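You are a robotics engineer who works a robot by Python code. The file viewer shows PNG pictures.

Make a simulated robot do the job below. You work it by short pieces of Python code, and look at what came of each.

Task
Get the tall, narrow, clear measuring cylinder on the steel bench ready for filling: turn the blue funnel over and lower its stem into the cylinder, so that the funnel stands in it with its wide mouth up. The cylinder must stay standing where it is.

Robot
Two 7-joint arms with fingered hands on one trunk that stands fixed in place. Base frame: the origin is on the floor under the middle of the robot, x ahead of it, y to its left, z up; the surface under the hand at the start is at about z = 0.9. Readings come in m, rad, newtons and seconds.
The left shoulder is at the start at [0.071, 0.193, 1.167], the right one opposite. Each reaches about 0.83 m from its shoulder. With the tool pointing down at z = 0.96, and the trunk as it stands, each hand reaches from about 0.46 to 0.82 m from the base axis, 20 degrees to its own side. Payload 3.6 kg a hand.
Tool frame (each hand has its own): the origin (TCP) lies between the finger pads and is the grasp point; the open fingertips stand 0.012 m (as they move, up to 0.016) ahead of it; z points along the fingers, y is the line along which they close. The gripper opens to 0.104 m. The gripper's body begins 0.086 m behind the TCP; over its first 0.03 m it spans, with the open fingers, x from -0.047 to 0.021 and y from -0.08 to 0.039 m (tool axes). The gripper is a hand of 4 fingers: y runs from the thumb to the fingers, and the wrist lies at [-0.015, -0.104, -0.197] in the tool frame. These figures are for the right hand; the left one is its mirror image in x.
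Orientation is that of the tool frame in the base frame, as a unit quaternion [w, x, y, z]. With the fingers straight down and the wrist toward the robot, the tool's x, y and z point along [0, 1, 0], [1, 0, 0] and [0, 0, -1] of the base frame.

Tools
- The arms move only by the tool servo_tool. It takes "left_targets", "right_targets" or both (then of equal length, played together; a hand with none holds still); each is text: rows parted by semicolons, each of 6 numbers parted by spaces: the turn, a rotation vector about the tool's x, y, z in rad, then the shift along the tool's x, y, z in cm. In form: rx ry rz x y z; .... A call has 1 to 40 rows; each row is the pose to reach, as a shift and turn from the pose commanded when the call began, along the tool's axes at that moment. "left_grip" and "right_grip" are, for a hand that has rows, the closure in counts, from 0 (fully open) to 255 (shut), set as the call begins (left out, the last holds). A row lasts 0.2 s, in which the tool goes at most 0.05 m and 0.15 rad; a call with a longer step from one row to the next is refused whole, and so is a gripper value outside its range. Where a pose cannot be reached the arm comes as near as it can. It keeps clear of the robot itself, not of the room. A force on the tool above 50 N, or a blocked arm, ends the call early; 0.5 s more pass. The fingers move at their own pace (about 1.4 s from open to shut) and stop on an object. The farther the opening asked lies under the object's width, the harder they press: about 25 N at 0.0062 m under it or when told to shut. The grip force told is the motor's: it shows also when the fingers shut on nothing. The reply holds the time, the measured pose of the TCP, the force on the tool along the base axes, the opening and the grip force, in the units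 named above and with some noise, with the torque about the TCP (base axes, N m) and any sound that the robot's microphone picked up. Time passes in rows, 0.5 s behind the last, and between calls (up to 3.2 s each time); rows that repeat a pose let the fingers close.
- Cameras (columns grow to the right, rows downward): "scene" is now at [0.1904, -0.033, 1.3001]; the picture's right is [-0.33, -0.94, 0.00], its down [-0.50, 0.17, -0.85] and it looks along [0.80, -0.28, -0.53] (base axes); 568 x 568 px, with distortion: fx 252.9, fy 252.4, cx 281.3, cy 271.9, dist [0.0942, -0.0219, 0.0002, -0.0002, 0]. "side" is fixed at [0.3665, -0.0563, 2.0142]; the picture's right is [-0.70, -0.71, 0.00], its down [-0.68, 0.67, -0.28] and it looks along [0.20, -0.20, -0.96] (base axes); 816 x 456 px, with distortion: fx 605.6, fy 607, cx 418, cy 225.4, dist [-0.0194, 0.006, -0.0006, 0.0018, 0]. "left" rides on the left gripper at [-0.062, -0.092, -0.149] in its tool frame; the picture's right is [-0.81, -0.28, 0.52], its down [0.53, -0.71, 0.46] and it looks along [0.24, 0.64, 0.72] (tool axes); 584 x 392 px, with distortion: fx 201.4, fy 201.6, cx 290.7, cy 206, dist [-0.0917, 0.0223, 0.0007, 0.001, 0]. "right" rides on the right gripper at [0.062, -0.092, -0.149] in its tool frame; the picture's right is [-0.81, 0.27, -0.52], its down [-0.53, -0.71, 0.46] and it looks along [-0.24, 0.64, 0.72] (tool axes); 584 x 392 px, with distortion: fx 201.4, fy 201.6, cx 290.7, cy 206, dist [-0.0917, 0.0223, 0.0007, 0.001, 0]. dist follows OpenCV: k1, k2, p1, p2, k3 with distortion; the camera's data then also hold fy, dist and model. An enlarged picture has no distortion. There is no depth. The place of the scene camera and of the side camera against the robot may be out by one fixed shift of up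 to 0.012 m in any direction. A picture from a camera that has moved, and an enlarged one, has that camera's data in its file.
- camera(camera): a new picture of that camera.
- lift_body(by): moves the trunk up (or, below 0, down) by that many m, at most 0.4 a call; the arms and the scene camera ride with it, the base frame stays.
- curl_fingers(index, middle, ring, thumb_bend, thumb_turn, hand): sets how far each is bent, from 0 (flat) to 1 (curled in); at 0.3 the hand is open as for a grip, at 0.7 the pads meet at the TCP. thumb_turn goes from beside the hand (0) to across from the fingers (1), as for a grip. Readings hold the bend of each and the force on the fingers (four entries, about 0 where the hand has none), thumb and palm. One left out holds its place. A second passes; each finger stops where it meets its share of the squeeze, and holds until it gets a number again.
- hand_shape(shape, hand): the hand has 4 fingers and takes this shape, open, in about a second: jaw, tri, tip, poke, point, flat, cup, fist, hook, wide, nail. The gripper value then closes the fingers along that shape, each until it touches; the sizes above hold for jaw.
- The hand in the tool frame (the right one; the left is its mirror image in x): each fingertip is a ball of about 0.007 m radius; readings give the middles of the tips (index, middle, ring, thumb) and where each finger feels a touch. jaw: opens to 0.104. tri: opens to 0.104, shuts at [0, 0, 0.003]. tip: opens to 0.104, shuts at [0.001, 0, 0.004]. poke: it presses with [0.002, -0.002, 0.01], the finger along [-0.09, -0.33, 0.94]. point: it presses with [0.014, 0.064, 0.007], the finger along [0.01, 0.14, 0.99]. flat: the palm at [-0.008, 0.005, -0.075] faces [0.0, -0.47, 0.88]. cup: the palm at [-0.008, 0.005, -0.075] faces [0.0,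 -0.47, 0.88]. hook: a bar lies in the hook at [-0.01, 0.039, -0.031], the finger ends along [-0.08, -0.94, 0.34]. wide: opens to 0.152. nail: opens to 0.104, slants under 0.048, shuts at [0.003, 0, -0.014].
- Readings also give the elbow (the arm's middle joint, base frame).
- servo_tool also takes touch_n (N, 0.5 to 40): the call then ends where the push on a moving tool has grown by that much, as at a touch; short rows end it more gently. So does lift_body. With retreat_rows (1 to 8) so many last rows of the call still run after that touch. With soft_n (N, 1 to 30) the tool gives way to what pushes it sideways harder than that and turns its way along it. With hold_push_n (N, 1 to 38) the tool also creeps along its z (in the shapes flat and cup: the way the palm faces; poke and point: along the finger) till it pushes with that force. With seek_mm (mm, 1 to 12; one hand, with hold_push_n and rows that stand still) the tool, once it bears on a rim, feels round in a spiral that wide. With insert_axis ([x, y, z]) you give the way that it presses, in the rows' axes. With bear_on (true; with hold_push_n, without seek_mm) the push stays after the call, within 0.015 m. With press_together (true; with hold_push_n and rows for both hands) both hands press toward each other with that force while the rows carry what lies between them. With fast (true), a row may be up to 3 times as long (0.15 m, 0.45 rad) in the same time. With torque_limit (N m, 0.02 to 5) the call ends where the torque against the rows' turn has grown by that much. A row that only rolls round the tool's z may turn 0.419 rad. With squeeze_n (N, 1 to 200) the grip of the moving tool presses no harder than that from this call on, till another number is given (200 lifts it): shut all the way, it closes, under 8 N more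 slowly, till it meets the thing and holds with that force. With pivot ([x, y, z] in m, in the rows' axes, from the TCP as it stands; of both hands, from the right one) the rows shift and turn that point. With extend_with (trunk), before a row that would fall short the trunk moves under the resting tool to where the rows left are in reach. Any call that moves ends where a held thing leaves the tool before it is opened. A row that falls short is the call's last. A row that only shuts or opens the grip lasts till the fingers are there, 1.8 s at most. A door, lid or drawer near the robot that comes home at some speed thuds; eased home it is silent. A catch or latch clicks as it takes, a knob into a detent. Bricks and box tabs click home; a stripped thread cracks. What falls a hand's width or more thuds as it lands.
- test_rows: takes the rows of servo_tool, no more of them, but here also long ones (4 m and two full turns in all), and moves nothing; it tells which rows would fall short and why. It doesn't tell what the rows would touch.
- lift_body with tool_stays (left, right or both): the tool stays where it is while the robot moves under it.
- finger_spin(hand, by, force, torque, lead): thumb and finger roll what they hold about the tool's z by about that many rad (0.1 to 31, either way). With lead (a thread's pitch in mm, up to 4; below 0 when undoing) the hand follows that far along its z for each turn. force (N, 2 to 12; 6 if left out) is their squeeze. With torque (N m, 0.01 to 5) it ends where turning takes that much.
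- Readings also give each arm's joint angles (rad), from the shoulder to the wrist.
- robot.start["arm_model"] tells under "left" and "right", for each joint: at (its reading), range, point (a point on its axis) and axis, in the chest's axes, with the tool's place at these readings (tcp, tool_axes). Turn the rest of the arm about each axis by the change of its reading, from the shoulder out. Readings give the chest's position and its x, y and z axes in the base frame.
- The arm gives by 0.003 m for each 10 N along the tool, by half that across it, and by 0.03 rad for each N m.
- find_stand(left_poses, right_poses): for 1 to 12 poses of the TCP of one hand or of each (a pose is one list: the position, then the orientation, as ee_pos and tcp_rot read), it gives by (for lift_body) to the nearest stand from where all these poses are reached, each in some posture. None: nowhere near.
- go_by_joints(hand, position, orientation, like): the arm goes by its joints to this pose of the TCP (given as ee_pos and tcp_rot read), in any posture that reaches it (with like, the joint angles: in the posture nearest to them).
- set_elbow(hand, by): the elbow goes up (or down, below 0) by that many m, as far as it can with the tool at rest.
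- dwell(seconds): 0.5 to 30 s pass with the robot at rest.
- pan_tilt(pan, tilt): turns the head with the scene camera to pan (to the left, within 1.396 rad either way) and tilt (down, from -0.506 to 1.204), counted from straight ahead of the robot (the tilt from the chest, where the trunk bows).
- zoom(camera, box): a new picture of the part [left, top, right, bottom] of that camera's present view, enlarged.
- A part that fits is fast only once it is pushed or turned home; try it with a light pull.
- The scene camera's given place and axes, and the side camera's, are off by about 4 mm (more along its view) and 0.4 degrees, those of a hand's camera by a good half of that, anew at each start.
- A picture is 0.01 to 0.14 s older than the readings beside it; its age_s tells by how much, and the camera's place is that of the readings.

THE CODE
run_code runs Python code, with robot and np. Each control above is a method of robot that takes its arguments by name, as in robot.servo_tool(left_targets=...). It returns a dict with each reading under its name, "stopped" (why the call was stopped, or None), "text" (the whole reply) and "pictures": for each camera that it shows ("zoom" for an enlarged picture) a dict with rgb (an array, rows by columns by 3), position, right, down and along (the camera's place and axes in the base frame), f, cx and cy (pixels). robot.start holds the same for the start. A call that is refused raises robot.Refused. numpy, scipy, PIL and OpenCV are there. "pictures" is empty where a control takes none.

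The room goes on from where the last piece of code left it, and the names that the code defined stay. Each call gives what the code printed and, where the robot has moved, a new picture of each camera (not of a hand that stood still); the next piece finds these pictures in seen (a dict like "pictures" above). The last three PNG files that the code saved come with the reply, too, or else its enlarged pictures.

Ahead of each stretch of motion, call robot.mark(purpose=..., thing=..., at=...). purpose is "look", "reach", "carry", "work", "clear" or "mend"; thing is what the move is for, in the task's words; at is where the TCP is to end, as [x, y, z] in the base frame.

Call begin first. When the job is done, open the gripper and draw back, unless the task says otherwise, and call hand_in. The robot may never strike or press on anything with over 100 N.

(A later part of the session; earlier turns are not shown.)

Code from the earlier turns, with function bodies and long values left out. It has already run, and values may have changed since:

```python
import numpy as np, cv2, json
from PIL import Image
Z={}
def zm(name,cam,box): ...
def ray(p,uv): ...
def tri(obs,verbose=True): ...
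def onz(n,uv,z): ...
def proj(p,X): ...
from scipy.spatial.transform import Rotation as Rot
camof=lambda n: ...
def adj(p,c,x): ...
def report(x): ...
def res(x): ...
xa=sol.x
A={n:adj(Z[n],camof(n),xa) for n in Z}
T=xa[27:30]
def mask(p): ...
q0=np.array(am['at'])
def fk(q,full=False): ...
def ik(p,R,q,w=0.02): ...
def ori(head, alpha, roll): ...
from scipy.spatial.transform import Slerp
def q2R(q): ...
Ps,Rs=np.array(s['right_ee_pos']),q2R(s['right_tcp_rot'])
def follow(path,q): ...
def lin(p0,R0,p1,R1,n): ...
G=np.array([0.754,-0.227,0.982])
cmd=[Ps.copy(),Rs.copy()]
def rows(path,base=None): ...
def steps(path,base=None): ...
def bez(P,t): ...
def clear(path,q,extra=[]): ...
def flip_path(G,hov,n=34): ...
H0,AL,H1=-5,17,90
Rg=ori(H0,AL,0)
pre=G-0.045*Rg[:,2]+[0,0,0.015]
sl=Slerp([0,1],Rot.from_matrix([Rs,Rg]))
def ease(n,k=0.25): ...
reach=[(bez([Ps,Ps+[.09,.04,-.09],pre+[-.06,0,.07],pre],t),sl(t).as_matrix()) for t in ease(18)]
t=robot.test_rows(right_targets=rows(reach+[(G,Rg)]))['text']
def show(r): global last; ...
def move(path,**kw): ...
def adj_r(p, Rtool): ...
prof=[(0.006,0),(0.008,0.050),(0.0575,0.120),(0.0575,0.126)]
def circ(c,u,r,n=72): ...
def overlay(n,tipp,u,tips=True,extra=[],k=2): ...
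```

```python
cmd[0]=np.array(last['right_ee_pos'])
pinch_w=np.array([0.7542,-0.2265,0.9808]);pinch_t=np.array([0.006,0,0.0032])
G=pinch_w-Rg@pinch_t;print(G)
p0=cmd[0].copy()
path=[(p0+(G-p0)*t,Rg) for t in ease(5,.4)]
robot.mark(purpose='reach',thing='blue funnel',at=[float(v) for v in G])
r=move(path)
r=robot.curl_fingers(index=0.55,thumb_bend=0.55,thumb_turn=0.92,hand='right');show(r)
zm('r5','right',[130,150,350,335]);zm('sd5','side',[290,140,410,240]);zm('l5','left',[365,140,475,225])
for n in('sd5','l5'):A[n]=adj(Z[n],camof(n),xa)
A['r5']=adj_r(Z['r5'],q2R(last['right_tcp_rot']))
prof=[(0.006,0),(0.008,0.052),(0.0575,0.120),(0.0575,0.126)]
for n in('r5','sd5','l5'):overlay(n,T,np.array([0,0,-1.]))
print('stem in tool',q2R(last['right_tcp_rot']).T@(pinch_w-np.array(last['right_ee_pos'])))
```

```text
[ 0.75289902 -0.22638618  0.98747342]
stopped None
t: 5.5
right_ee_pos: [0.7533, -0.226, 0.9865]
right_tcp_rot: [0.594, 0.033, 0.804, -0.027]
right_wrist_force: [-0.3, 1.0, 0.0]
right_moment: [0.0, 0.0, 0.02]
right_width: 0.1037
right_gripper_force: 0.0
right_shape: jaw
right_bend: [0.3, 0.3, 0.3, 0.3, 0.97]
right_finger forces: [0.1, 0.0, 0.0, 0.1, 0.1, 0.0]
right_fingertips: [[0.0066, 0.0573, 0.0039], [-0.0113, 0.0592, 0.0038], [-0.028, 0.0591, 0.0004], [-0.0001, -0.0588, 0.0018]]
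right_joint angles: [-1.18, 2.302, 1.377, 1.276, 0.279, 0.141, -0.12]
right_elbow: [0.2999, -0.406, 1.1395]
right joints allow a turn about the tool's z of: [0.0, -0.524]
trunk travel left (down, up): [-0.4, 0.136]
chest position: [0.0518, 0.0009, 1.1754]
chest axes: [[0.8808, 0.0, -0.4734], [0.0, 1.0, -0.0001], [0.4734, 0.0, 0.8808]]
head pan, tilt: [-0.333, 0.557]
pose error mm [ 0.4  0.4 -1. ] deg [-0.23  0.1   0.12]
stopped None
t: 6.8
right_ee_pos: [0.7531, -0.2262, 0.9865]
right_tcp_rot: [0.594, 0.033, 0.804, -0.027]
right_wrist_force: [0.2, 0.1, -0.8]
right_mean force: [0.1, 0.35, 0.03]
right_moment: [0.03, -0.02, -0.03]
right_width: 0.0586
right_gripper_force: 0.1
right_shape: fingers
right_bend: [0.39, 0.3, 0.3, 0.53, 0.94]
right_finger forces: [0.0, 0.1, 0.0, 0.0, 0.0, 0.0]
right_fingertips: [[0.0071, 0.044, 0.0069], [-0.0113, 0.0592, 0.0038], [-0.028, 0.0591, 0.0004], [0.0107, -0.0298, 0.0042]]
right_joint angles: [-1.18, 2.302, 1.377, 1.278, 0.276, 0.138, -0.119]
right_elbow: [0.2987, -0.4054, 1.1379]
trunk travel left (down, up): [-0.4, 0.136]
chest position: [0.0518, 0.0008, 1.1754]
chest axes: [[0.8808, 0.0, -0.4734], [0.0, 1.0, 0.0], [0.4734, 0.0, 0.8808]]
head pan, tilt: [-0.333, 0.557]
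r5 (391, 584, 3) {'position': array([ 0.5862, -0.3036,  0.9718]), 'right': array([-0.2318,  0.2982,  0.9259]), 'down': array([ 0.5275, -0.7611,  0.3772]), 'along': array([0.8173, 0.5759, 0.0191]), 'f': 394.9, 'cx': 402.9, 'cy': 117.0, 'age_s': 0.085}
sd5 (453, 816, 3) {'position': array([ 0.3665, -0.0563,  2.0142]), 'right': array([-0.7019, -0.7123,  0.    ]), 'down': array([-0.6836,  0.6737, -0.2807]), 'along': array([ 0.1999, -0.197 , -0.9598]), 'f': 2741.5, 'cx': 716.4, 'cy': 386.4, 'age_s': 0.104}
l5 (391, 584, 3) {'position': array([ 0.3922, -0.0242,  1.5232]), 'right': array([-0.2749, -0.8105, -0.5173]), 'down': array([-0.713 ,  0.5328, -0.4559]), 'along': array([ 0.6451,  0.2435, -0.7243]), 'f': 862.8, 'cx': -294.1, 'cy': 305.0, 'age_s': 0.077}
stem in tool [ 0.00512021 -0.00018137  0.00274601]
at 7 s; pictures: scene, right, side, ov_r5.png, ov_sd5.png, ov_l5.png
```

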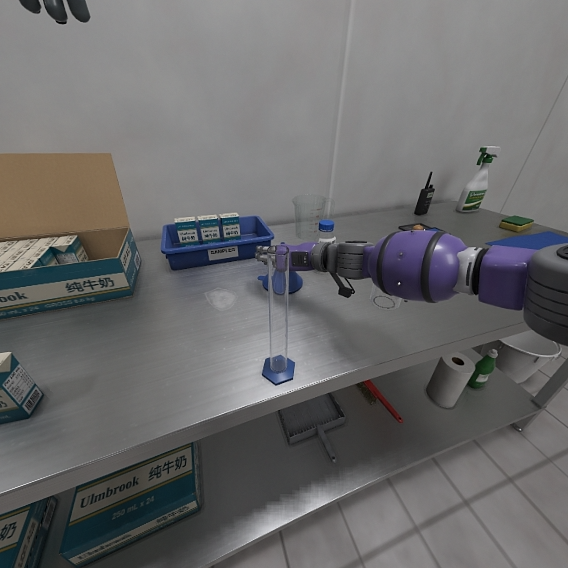

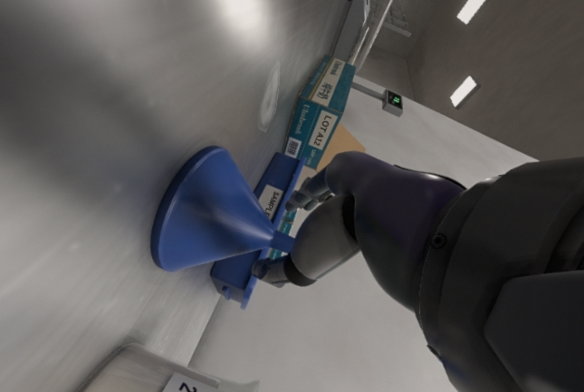

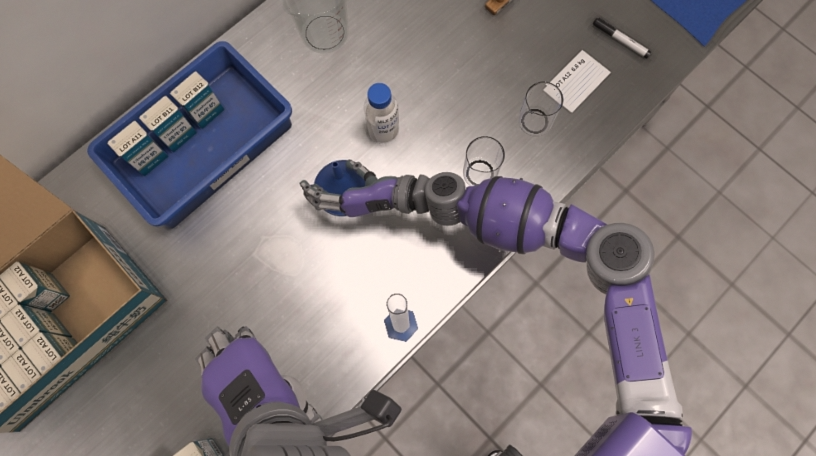

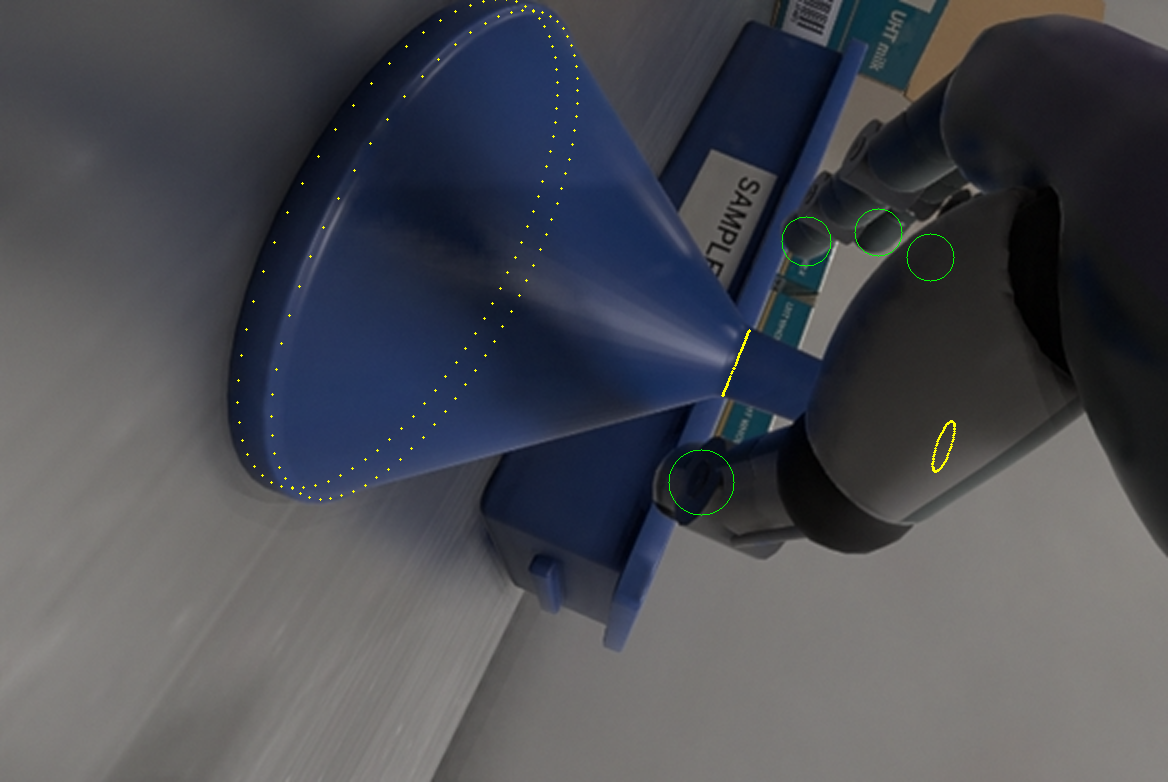

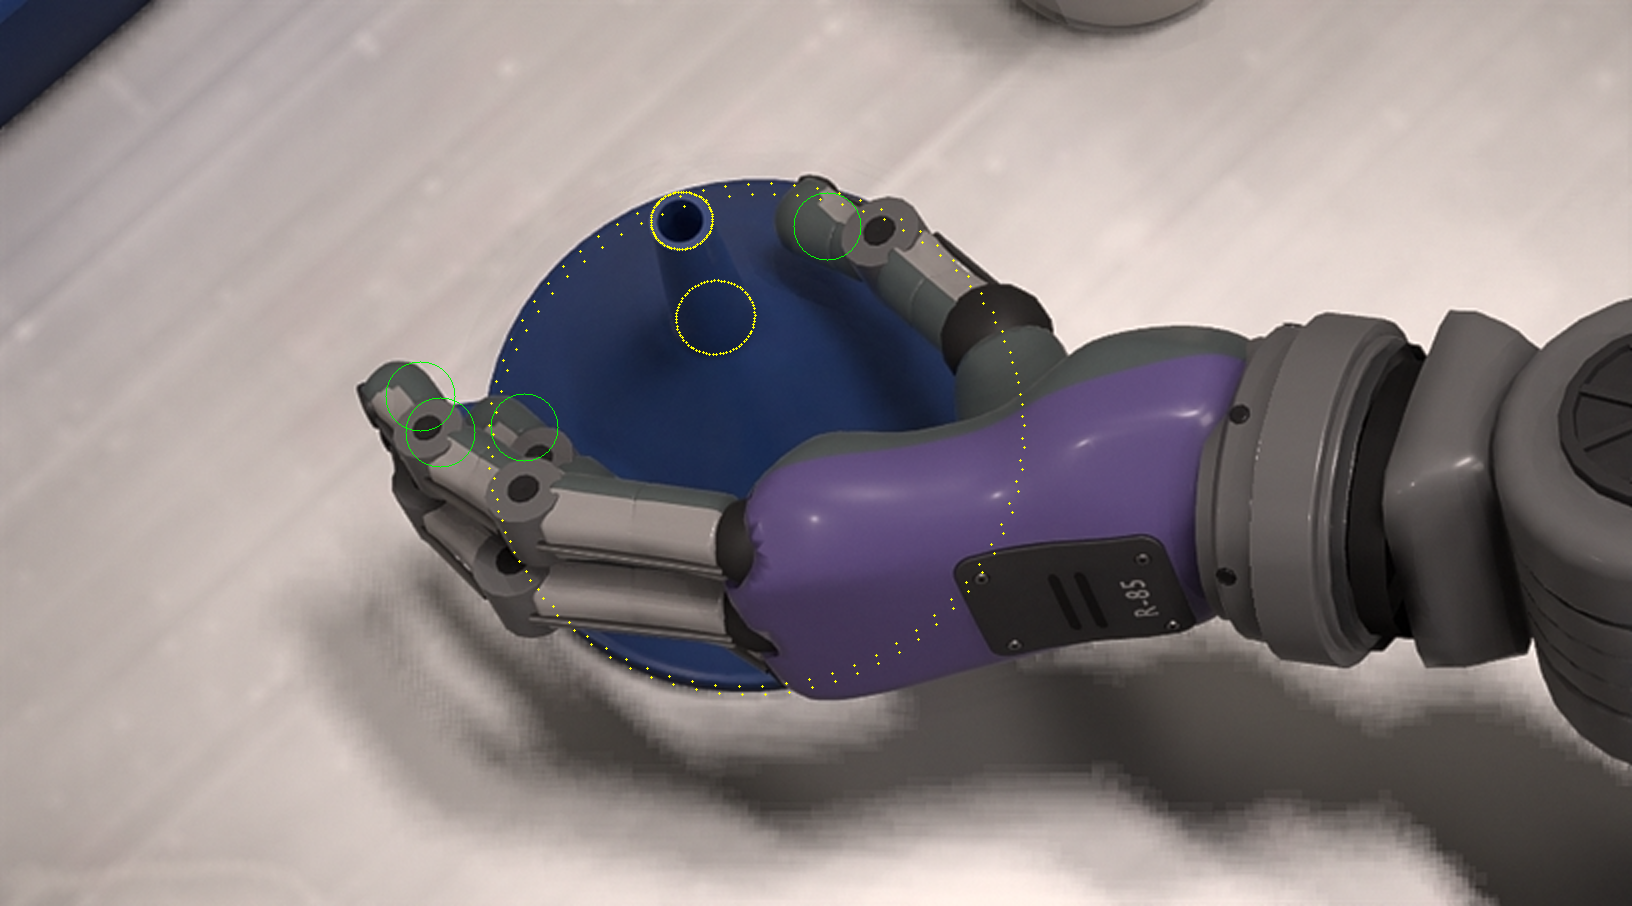

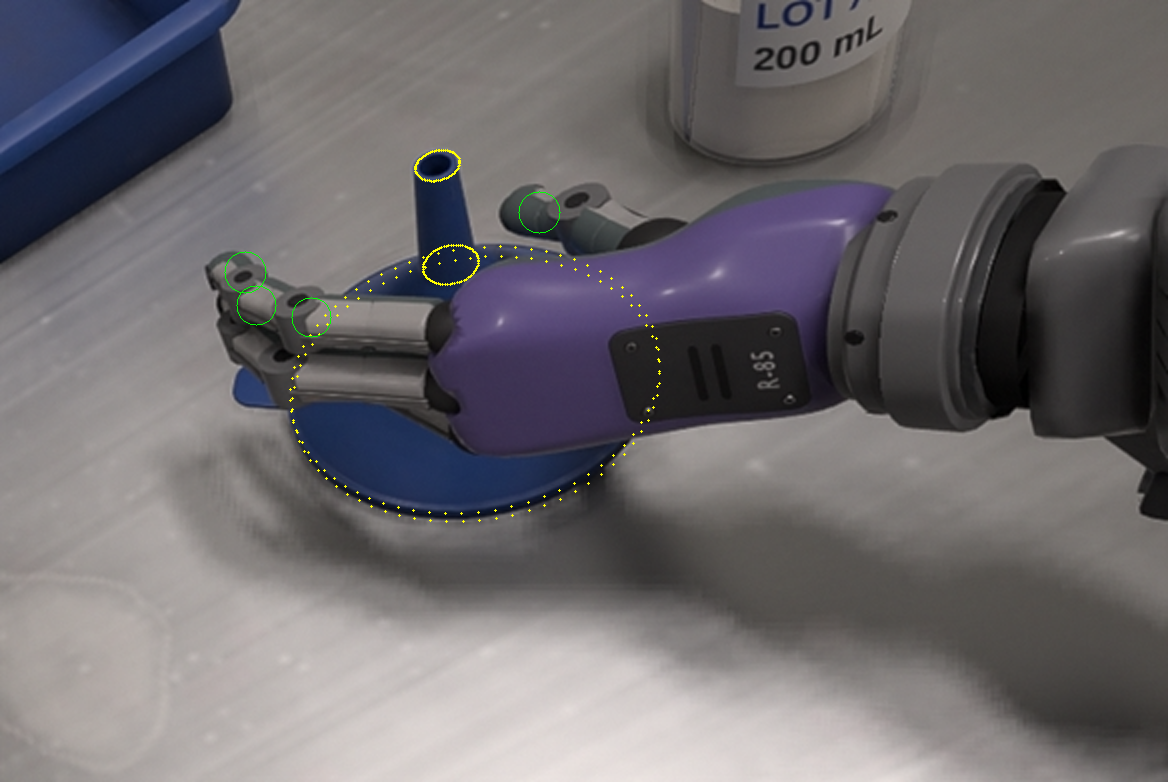

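```python
r=robot.camera(camera='right');print(r['text']);print(r.keys())
r=robot.dwell(seconds=0.5);show(r)
```

```text
taken
dict_keys(['stopped', 'text', 'taken', 'pictures'])
stopped None
t: 7.3
right_ee_pos: [0.7531, -0.2262, 0.9865]
right_tcp_rot: [0.594, 0.033, 0.804, -0.027]
right_wrist_force: [0.5, -0.4, -0.9]
right_mean force: [0.05, 0.06, -0.01]
right_moment: [-0.02, 0.01, -0.03]
right_width: 0.0561
right_gripper_force: 0.1
right_shape: fingers
right_bend: [0.41, 0.3, 0.3, 0.47, 0.94]
right_finger forces: [0.1, 0.0, 0.0, 0.0, 0.1, 0.0]
right_fingertips: [[0.007, 0.0417, 0.0067], [-0.0113, 0.0592, 0.0038], [-0.028, 0.0591, 0.0004], [0.0114, -0.0292, 0.0043]]
right_joint angles: [-1.18, 2.302, 1.377, 1.278, 0.276, 0.138, -0.119]
right_elbow: [0.2987, -0.4054, 1.1379]
trunk travel left (down, up): [-0.4, 0.136]
chest position: [0.0518, 0.0008, 1.1754]
chest axes: [[0.8808, 0.0, -0.4734], [0.0, 1.0, 0.0], [0.4734, 0.0, 0.8808]]
head pan, tilt: [-0.333, 0.557]
at 7 s; pictures: scene, side
```

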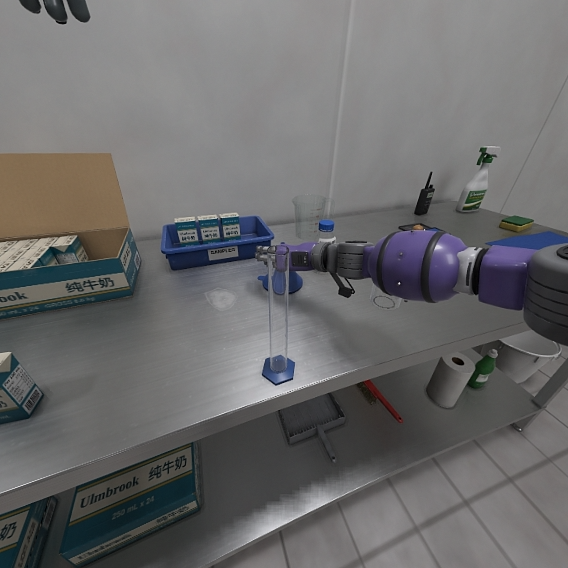

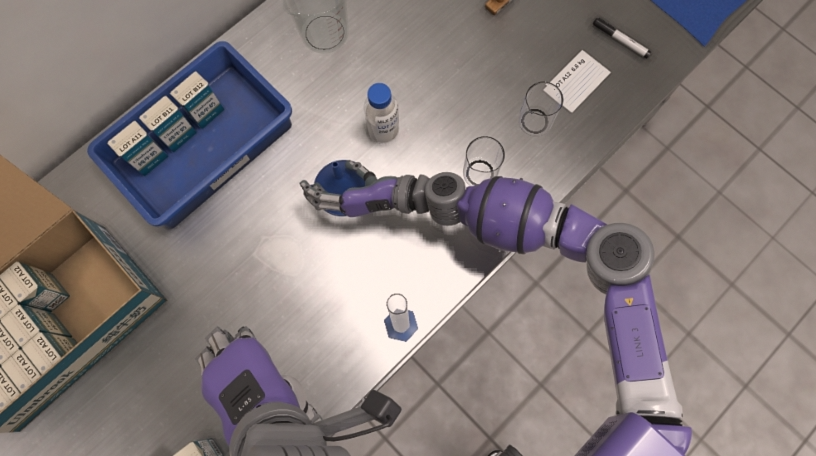

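```python
r=robot.curl_fingers(index=0.62,thumb_bend=0.58,thumb_turn=0.947,hand='right');show(r)
zm('r5','right',[130,150,350,335]);zm('sd5','side',[290,140,410,240])
for n in('sd5',):A[n]=adj(Z[n],camof(n),xa)
A['r5']=adj_r(Z['r5'],q2R(last['right_tcp_rot']))
for n in('r5','sd5'):overlay(n,T,np.array([0,0,-1.]))
```

```text
stopped None
t: 8.3
right_ee_pos: [0.7531, -0.2262, 0.9865]
right_tcp_rot: [0.594, 0.033, 0.804, -0.027]
right_wrist_force: [0.6, 0.0, 0.2]
right_mean force: [0.07, -0.09, -0.12]
right_moment: [0.0, -0.01, 0.01]
right_width: 0.0311
right_gripper_force: 0.1
right_shape: fingers
right_bend: [0.59, 0.3, 0.3, 0.48, 0.96]
right_finger forces: [0.0, 0.0, 0.1, 0.0, 0.0, 0.0]
right_fingertips: [[0.0066, 0.0192, 0.005], [-0.0113, 0.0592, 0.0038], [-0.028, 0.0591, 0.0004], [0.0068, -0.0262, 0.0036]]
right_joint angles: [-1.18, 2.302, 1.377, 1.278, 0.276, 0.138, -0.119]
right_elbow: [0.2987, -0.4054, 1.1379]
trunk travel left (down, up): [-0.4, 0.136]
chest position: [0.0518, 0.0008, 1.1754]
chest axes: [[0.8808, 0.0, -0.4734], [0.0, 1.0, 0.0], [0.4734, 0.0, 0.8808]]
head pan, tilt: [-0.333, 0.557]
r5 (391, 584, 3) {'position': array([ 0.5862, -0.3035,  0.9718]), 'right': array([-0.2318,  0.2981,  0.9259]), 'down': array([ 0.5276, -0.7611,  0.3772]), 'along': array([0.8173, 0.576 , 0.0191]), 'f': 394.9, 'cx': 402.9, 'cy': 117.0, 'age_s': 0.104}
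sd5 (453, 816, 3) {'position': array([ 0.3665, -0.0563,  2.0142]), 'right': array([-0.7019, -0.7123,  0.    ]), 'down': array([-0.6836,  0.6737, -0.2807]), 'along': array([ 0.1999, -0.197 , -0.9598]), 'f': 2741.5, 'cx': 716.4, 'cy': 386.4, 'age_s': 0.091}
at 8 s; pictures: scene, right, side, sd5.png, ov_r5.png, ov_sd5.png
```

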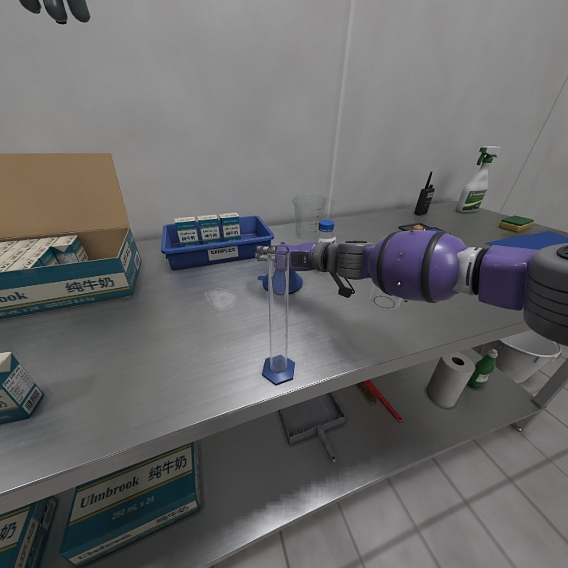

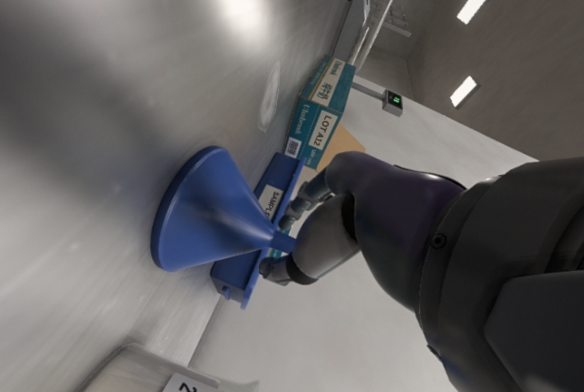

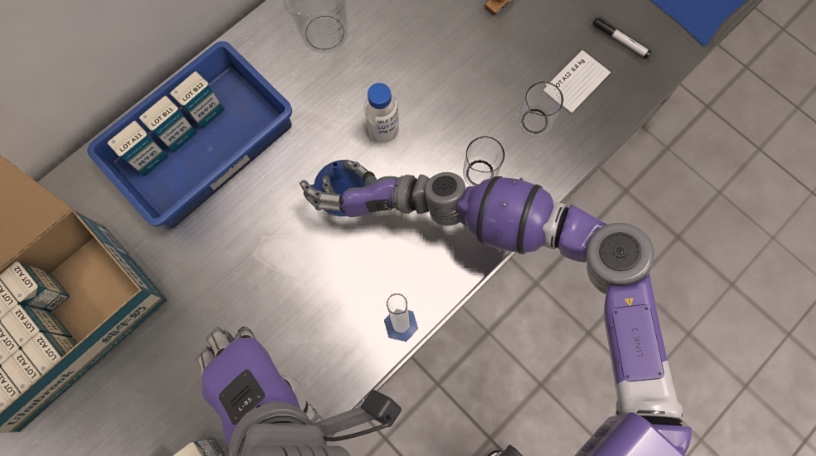

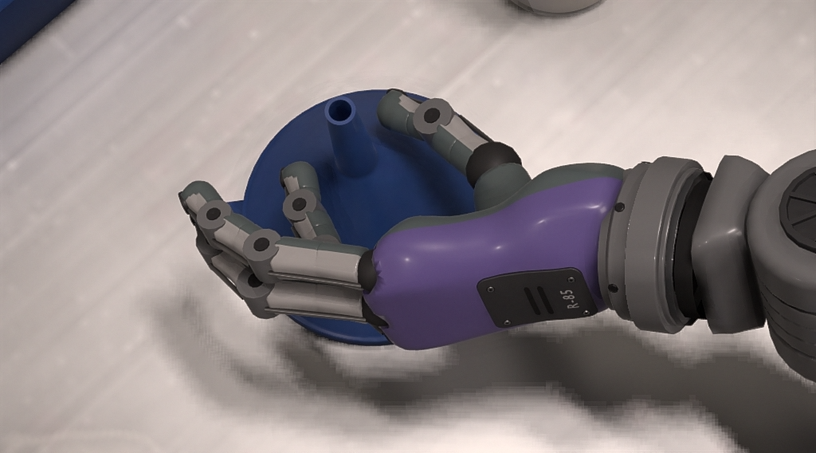

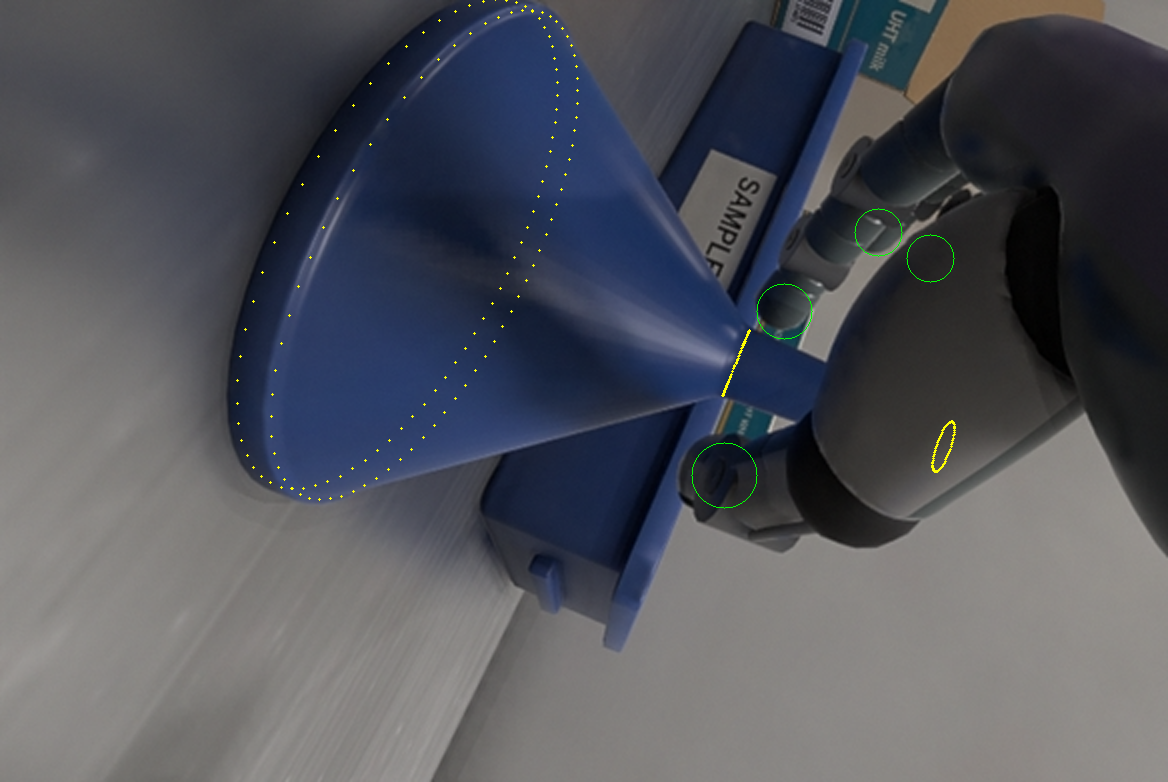

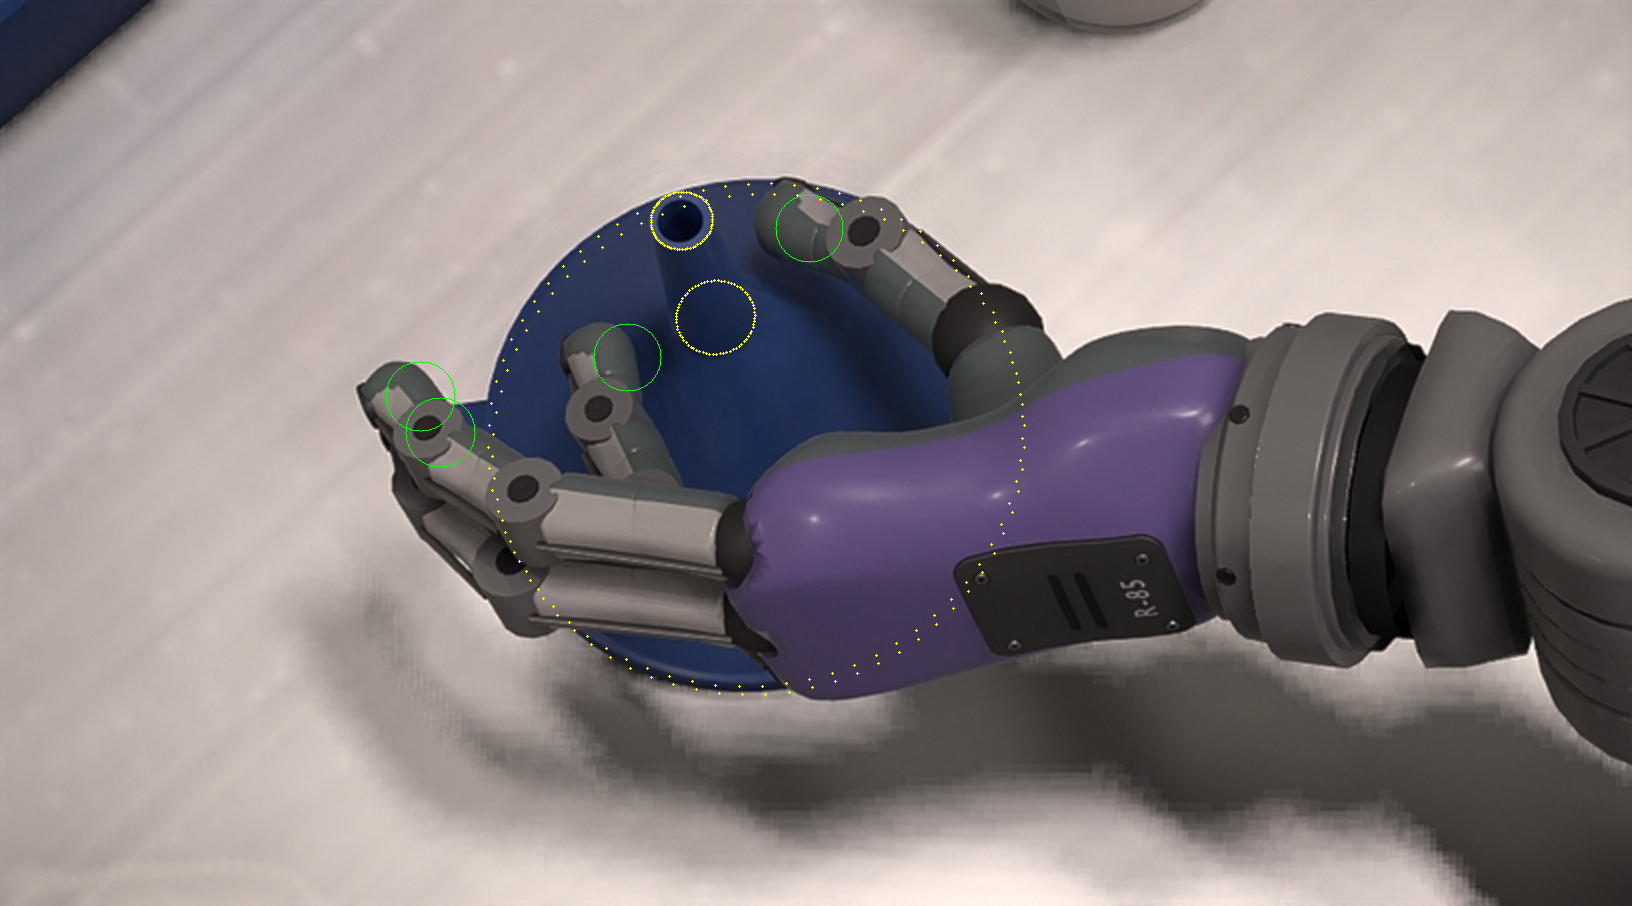

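```python
r=robot.curl_fingers(index=0.72,thumb_bend=0.74,hand='right');show(r)
zm('r5','right',[130,150,350,335]);zm('sd5','side',[290,140,410,240])
for n in('sd5',):A[n]=adj(Z[n],camof(n),xa)
A['r5']=adj_r(Z['r5'],q2R(last['right_tcp_rot']))
for n in('r5','sd5'):overlay(n,T,np.array([0,0,-1.]))
```

```text
stopped None
t: 9.6
right_ee_pos: [0.7531, -0.2262, 0.9865]
right_tcp_rot: [0.594, 0.033, 0.804, -0.027]
right_wrist_force: [-0.3, 0.2, 0.7]
right_mean force: [0.18, -0.11, 0.05]
right_moment: [0.0, 0.0, -0.01]
right_width: 0.0
right_gripper_force: 0.0
right_shape: fingers
right_bend: [0.67, 0.3, 0.3, 0.79, 0.99]
right_finger forces: [0.0, 0.0, 0.1, 0.0, 0.1, 0.1]
right_fingertips: [[0.006, 0.0101, 0.0041], [-0.0113, 0.0592, 0.0038], [-0.028, 0.0591, 0.0004], [0.0067, 0.0002, 0.0006]]
right_joint angles: [-1.18, 2.302, 1.379, 1.278, 0.276, 0.14, -0.119]
right_elbow: [0.2987, -0.4054, 1.1379]
trunk travel left (down, up): [-0.4, 0.136]
chest position: [0.0518, 0.0008, 1.1754]
chest axes: [[0.8808, 0.0, -0.4734], [0.0, 1.0, 0.0], [0.4734, 0.0, 0.8808]]
head pan, tilt: [-0.333, 0.557]
r5 (391, 584, 3) {'position': array([ 0.5862, -0.3036,  0.9719]), 'right': array([-0.2319,  0.298 ,  0.9259]), 'down': array([ 0.5275, -0.7611,  0.3771]), 'along': array([0.8173, 0.576 , 0.0192]), 'f': 394.9, 'cx': 402.9, 'cy': 117.0, 'age_s': 0.072}
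sd5 (453, 816, 3) {'position': array([ 0.3665, -0.0563,  2.0142]), 'right': array([-0.7019, -0.7123,  0.    ]), 'down': array([-0.6836,  0.6737, -0.2807]), 'along': array([ 0.1999, -0.197 , -0.9598]), 'f': 2741.5, 'cx': 716.4, 'cy': 386.4, 'age_s': 0.092}
at 10 s; pictures: scene, right, side, sd5.png, ov_r5.png, ov_sd5.png
```

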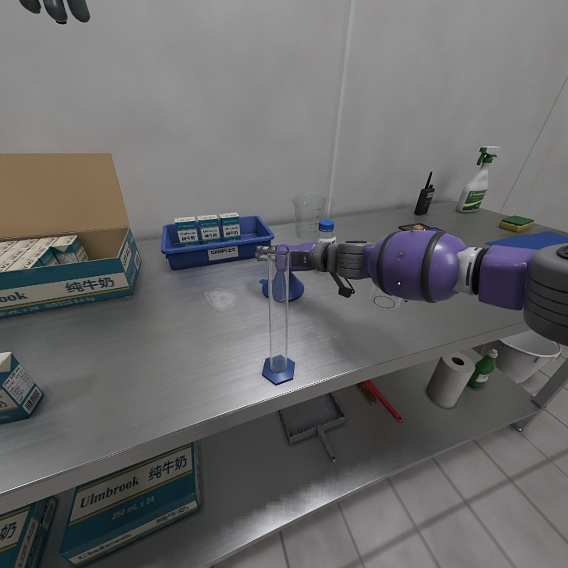

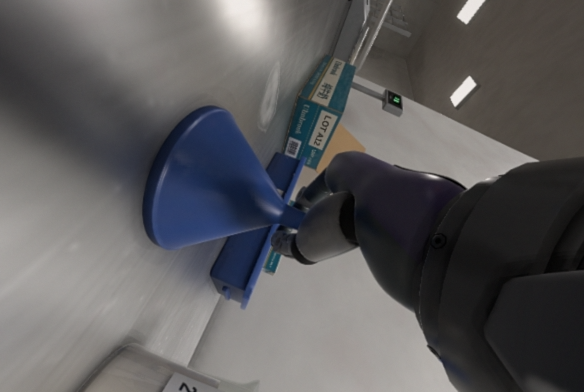

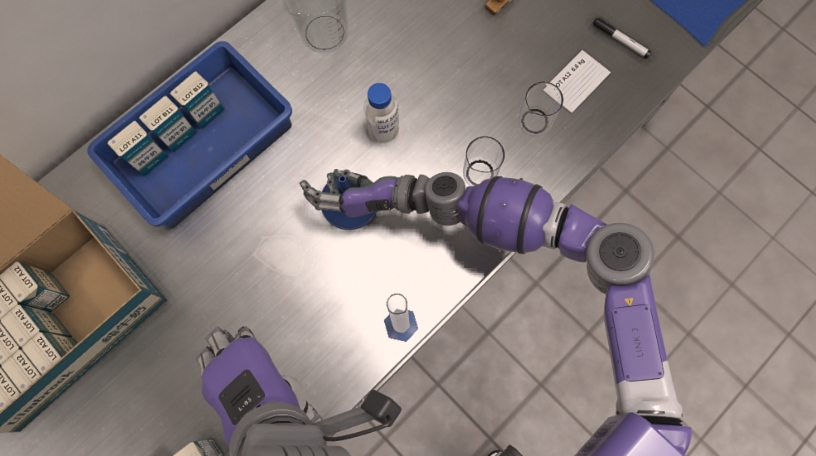

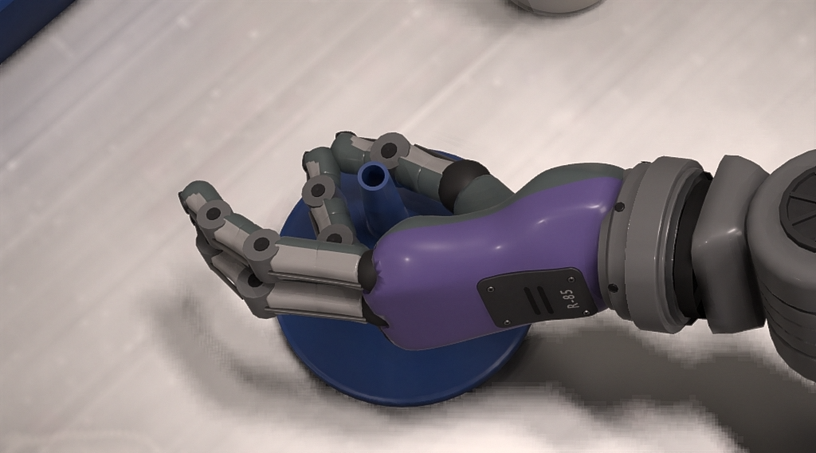

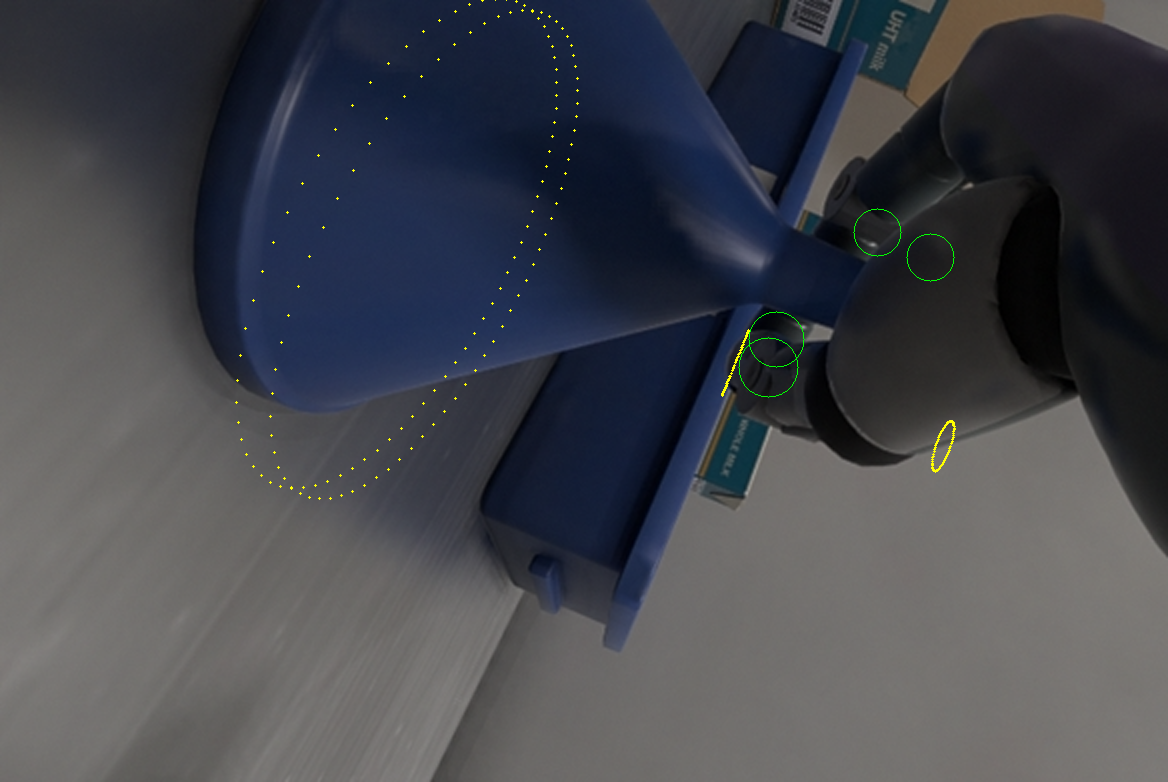

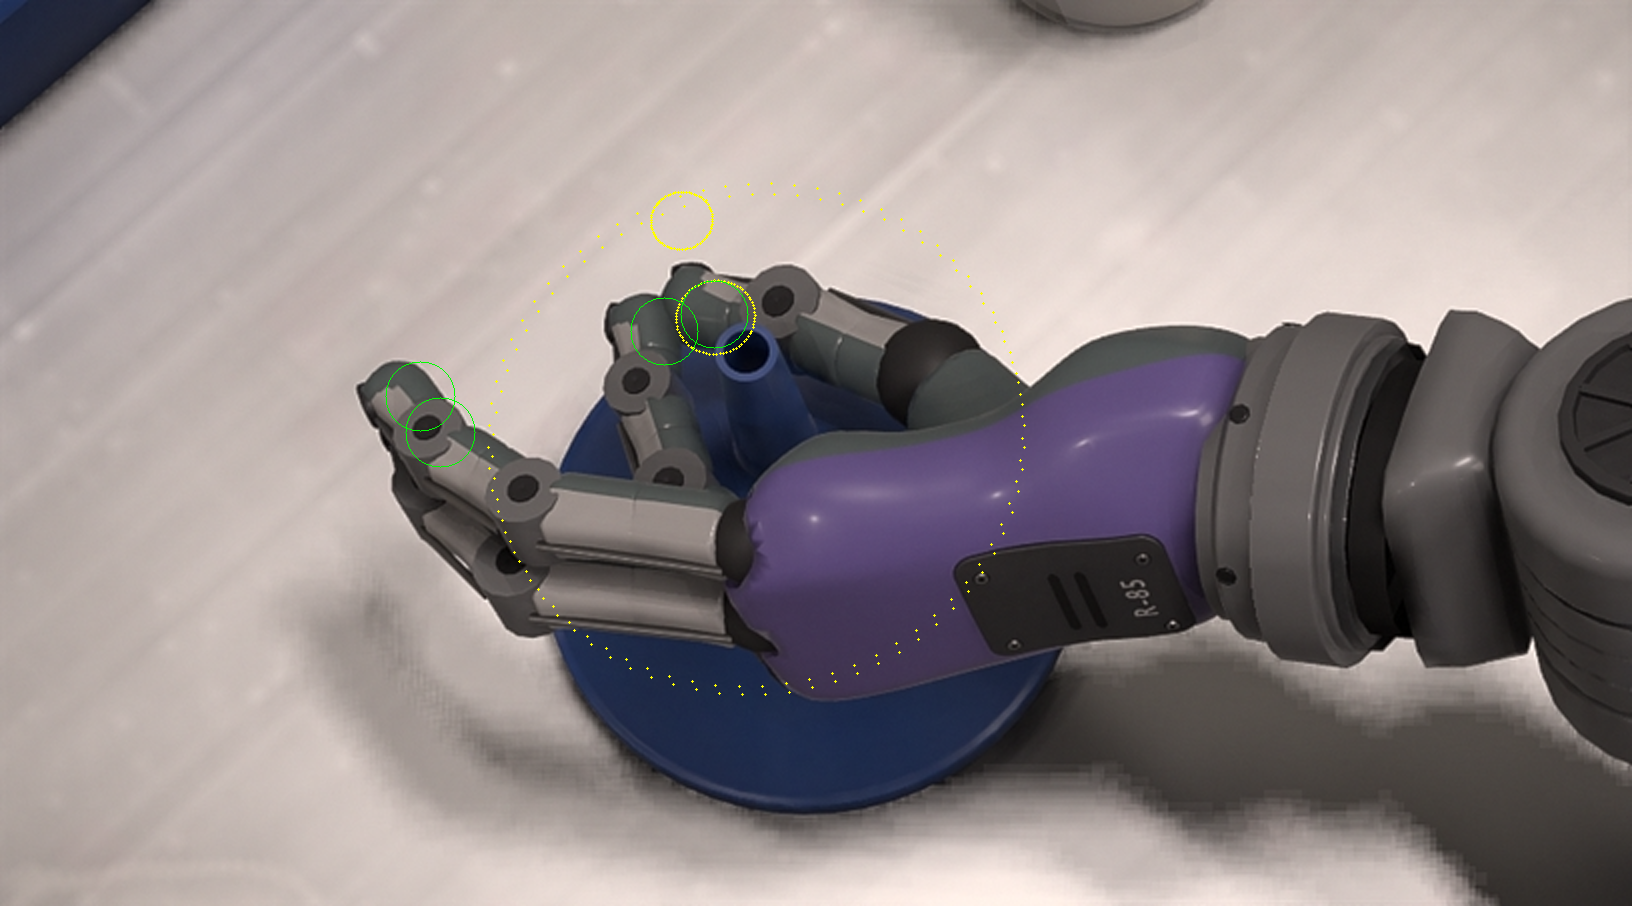

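```python
zm('r6','right',[245,185,345,275]);zm('sd6','side',[305,155,380,205]);zm('l6','left',[375,145,455,205])
for n in('sd6','l6'):A[n]=adj(Z[n],camof(n),xa)
A['r6']=adj_r(Z['r6'],q2R(last['right_tcp_rot']))
T2=onz(A['sd5'],(373,176),T[2]);print(T2)
for n in('r6','sd6','l6'):overlay(n,T2,np.array([0,0,-1.]))
```

```text
r6 (391, 584, 3) {'position': array([ 0.5862, -0.3036,  0.9719]), 'right': array([-0.2319,  0.298 ,  0.9259]), 'down': array([ 0.5275, -0.7611,  0.3771]), 'along': array([0.8173, 0.576 , 0.0192]), 'f': 865.5, 'cx': 273.3, 'cy': 90.5, 'age_s': 0.072}
sd6 (453, 816, 3) {'position': array([ 0.3665, -0.0563,  2.0142]), 'right': array([-0.7019, -0.7123,  0.    ]), 'down': array([-0.6836,  0.6737, -0.2807]), 'along': array([ 0.1999, -0.197 , -0.9598]), 'f': 5482.9, 'cx': 1092.5, 'cy': 636.8, 'age_s': 0.092}
l6 (391, 584, 3) {'position': array([ 0.3922, -0.0243,  1.5232]), 'right': array([-0.2749, -0.8105, -0.5173]), 'down': array([-0.713 ,  0.5328, -0.4559]), 'along': array([ 0.6451,  0.2435, -0.7243]), 'f': 1232.6, 'cx': -504.6, 'cy': 397.7, 'age_s': 0.098}
[ 0.72462879 -0.21742551  1.0244214 ]
at 10 s; pictures: ov_r6.png, ov_sd6.png, ov_l6.png
```

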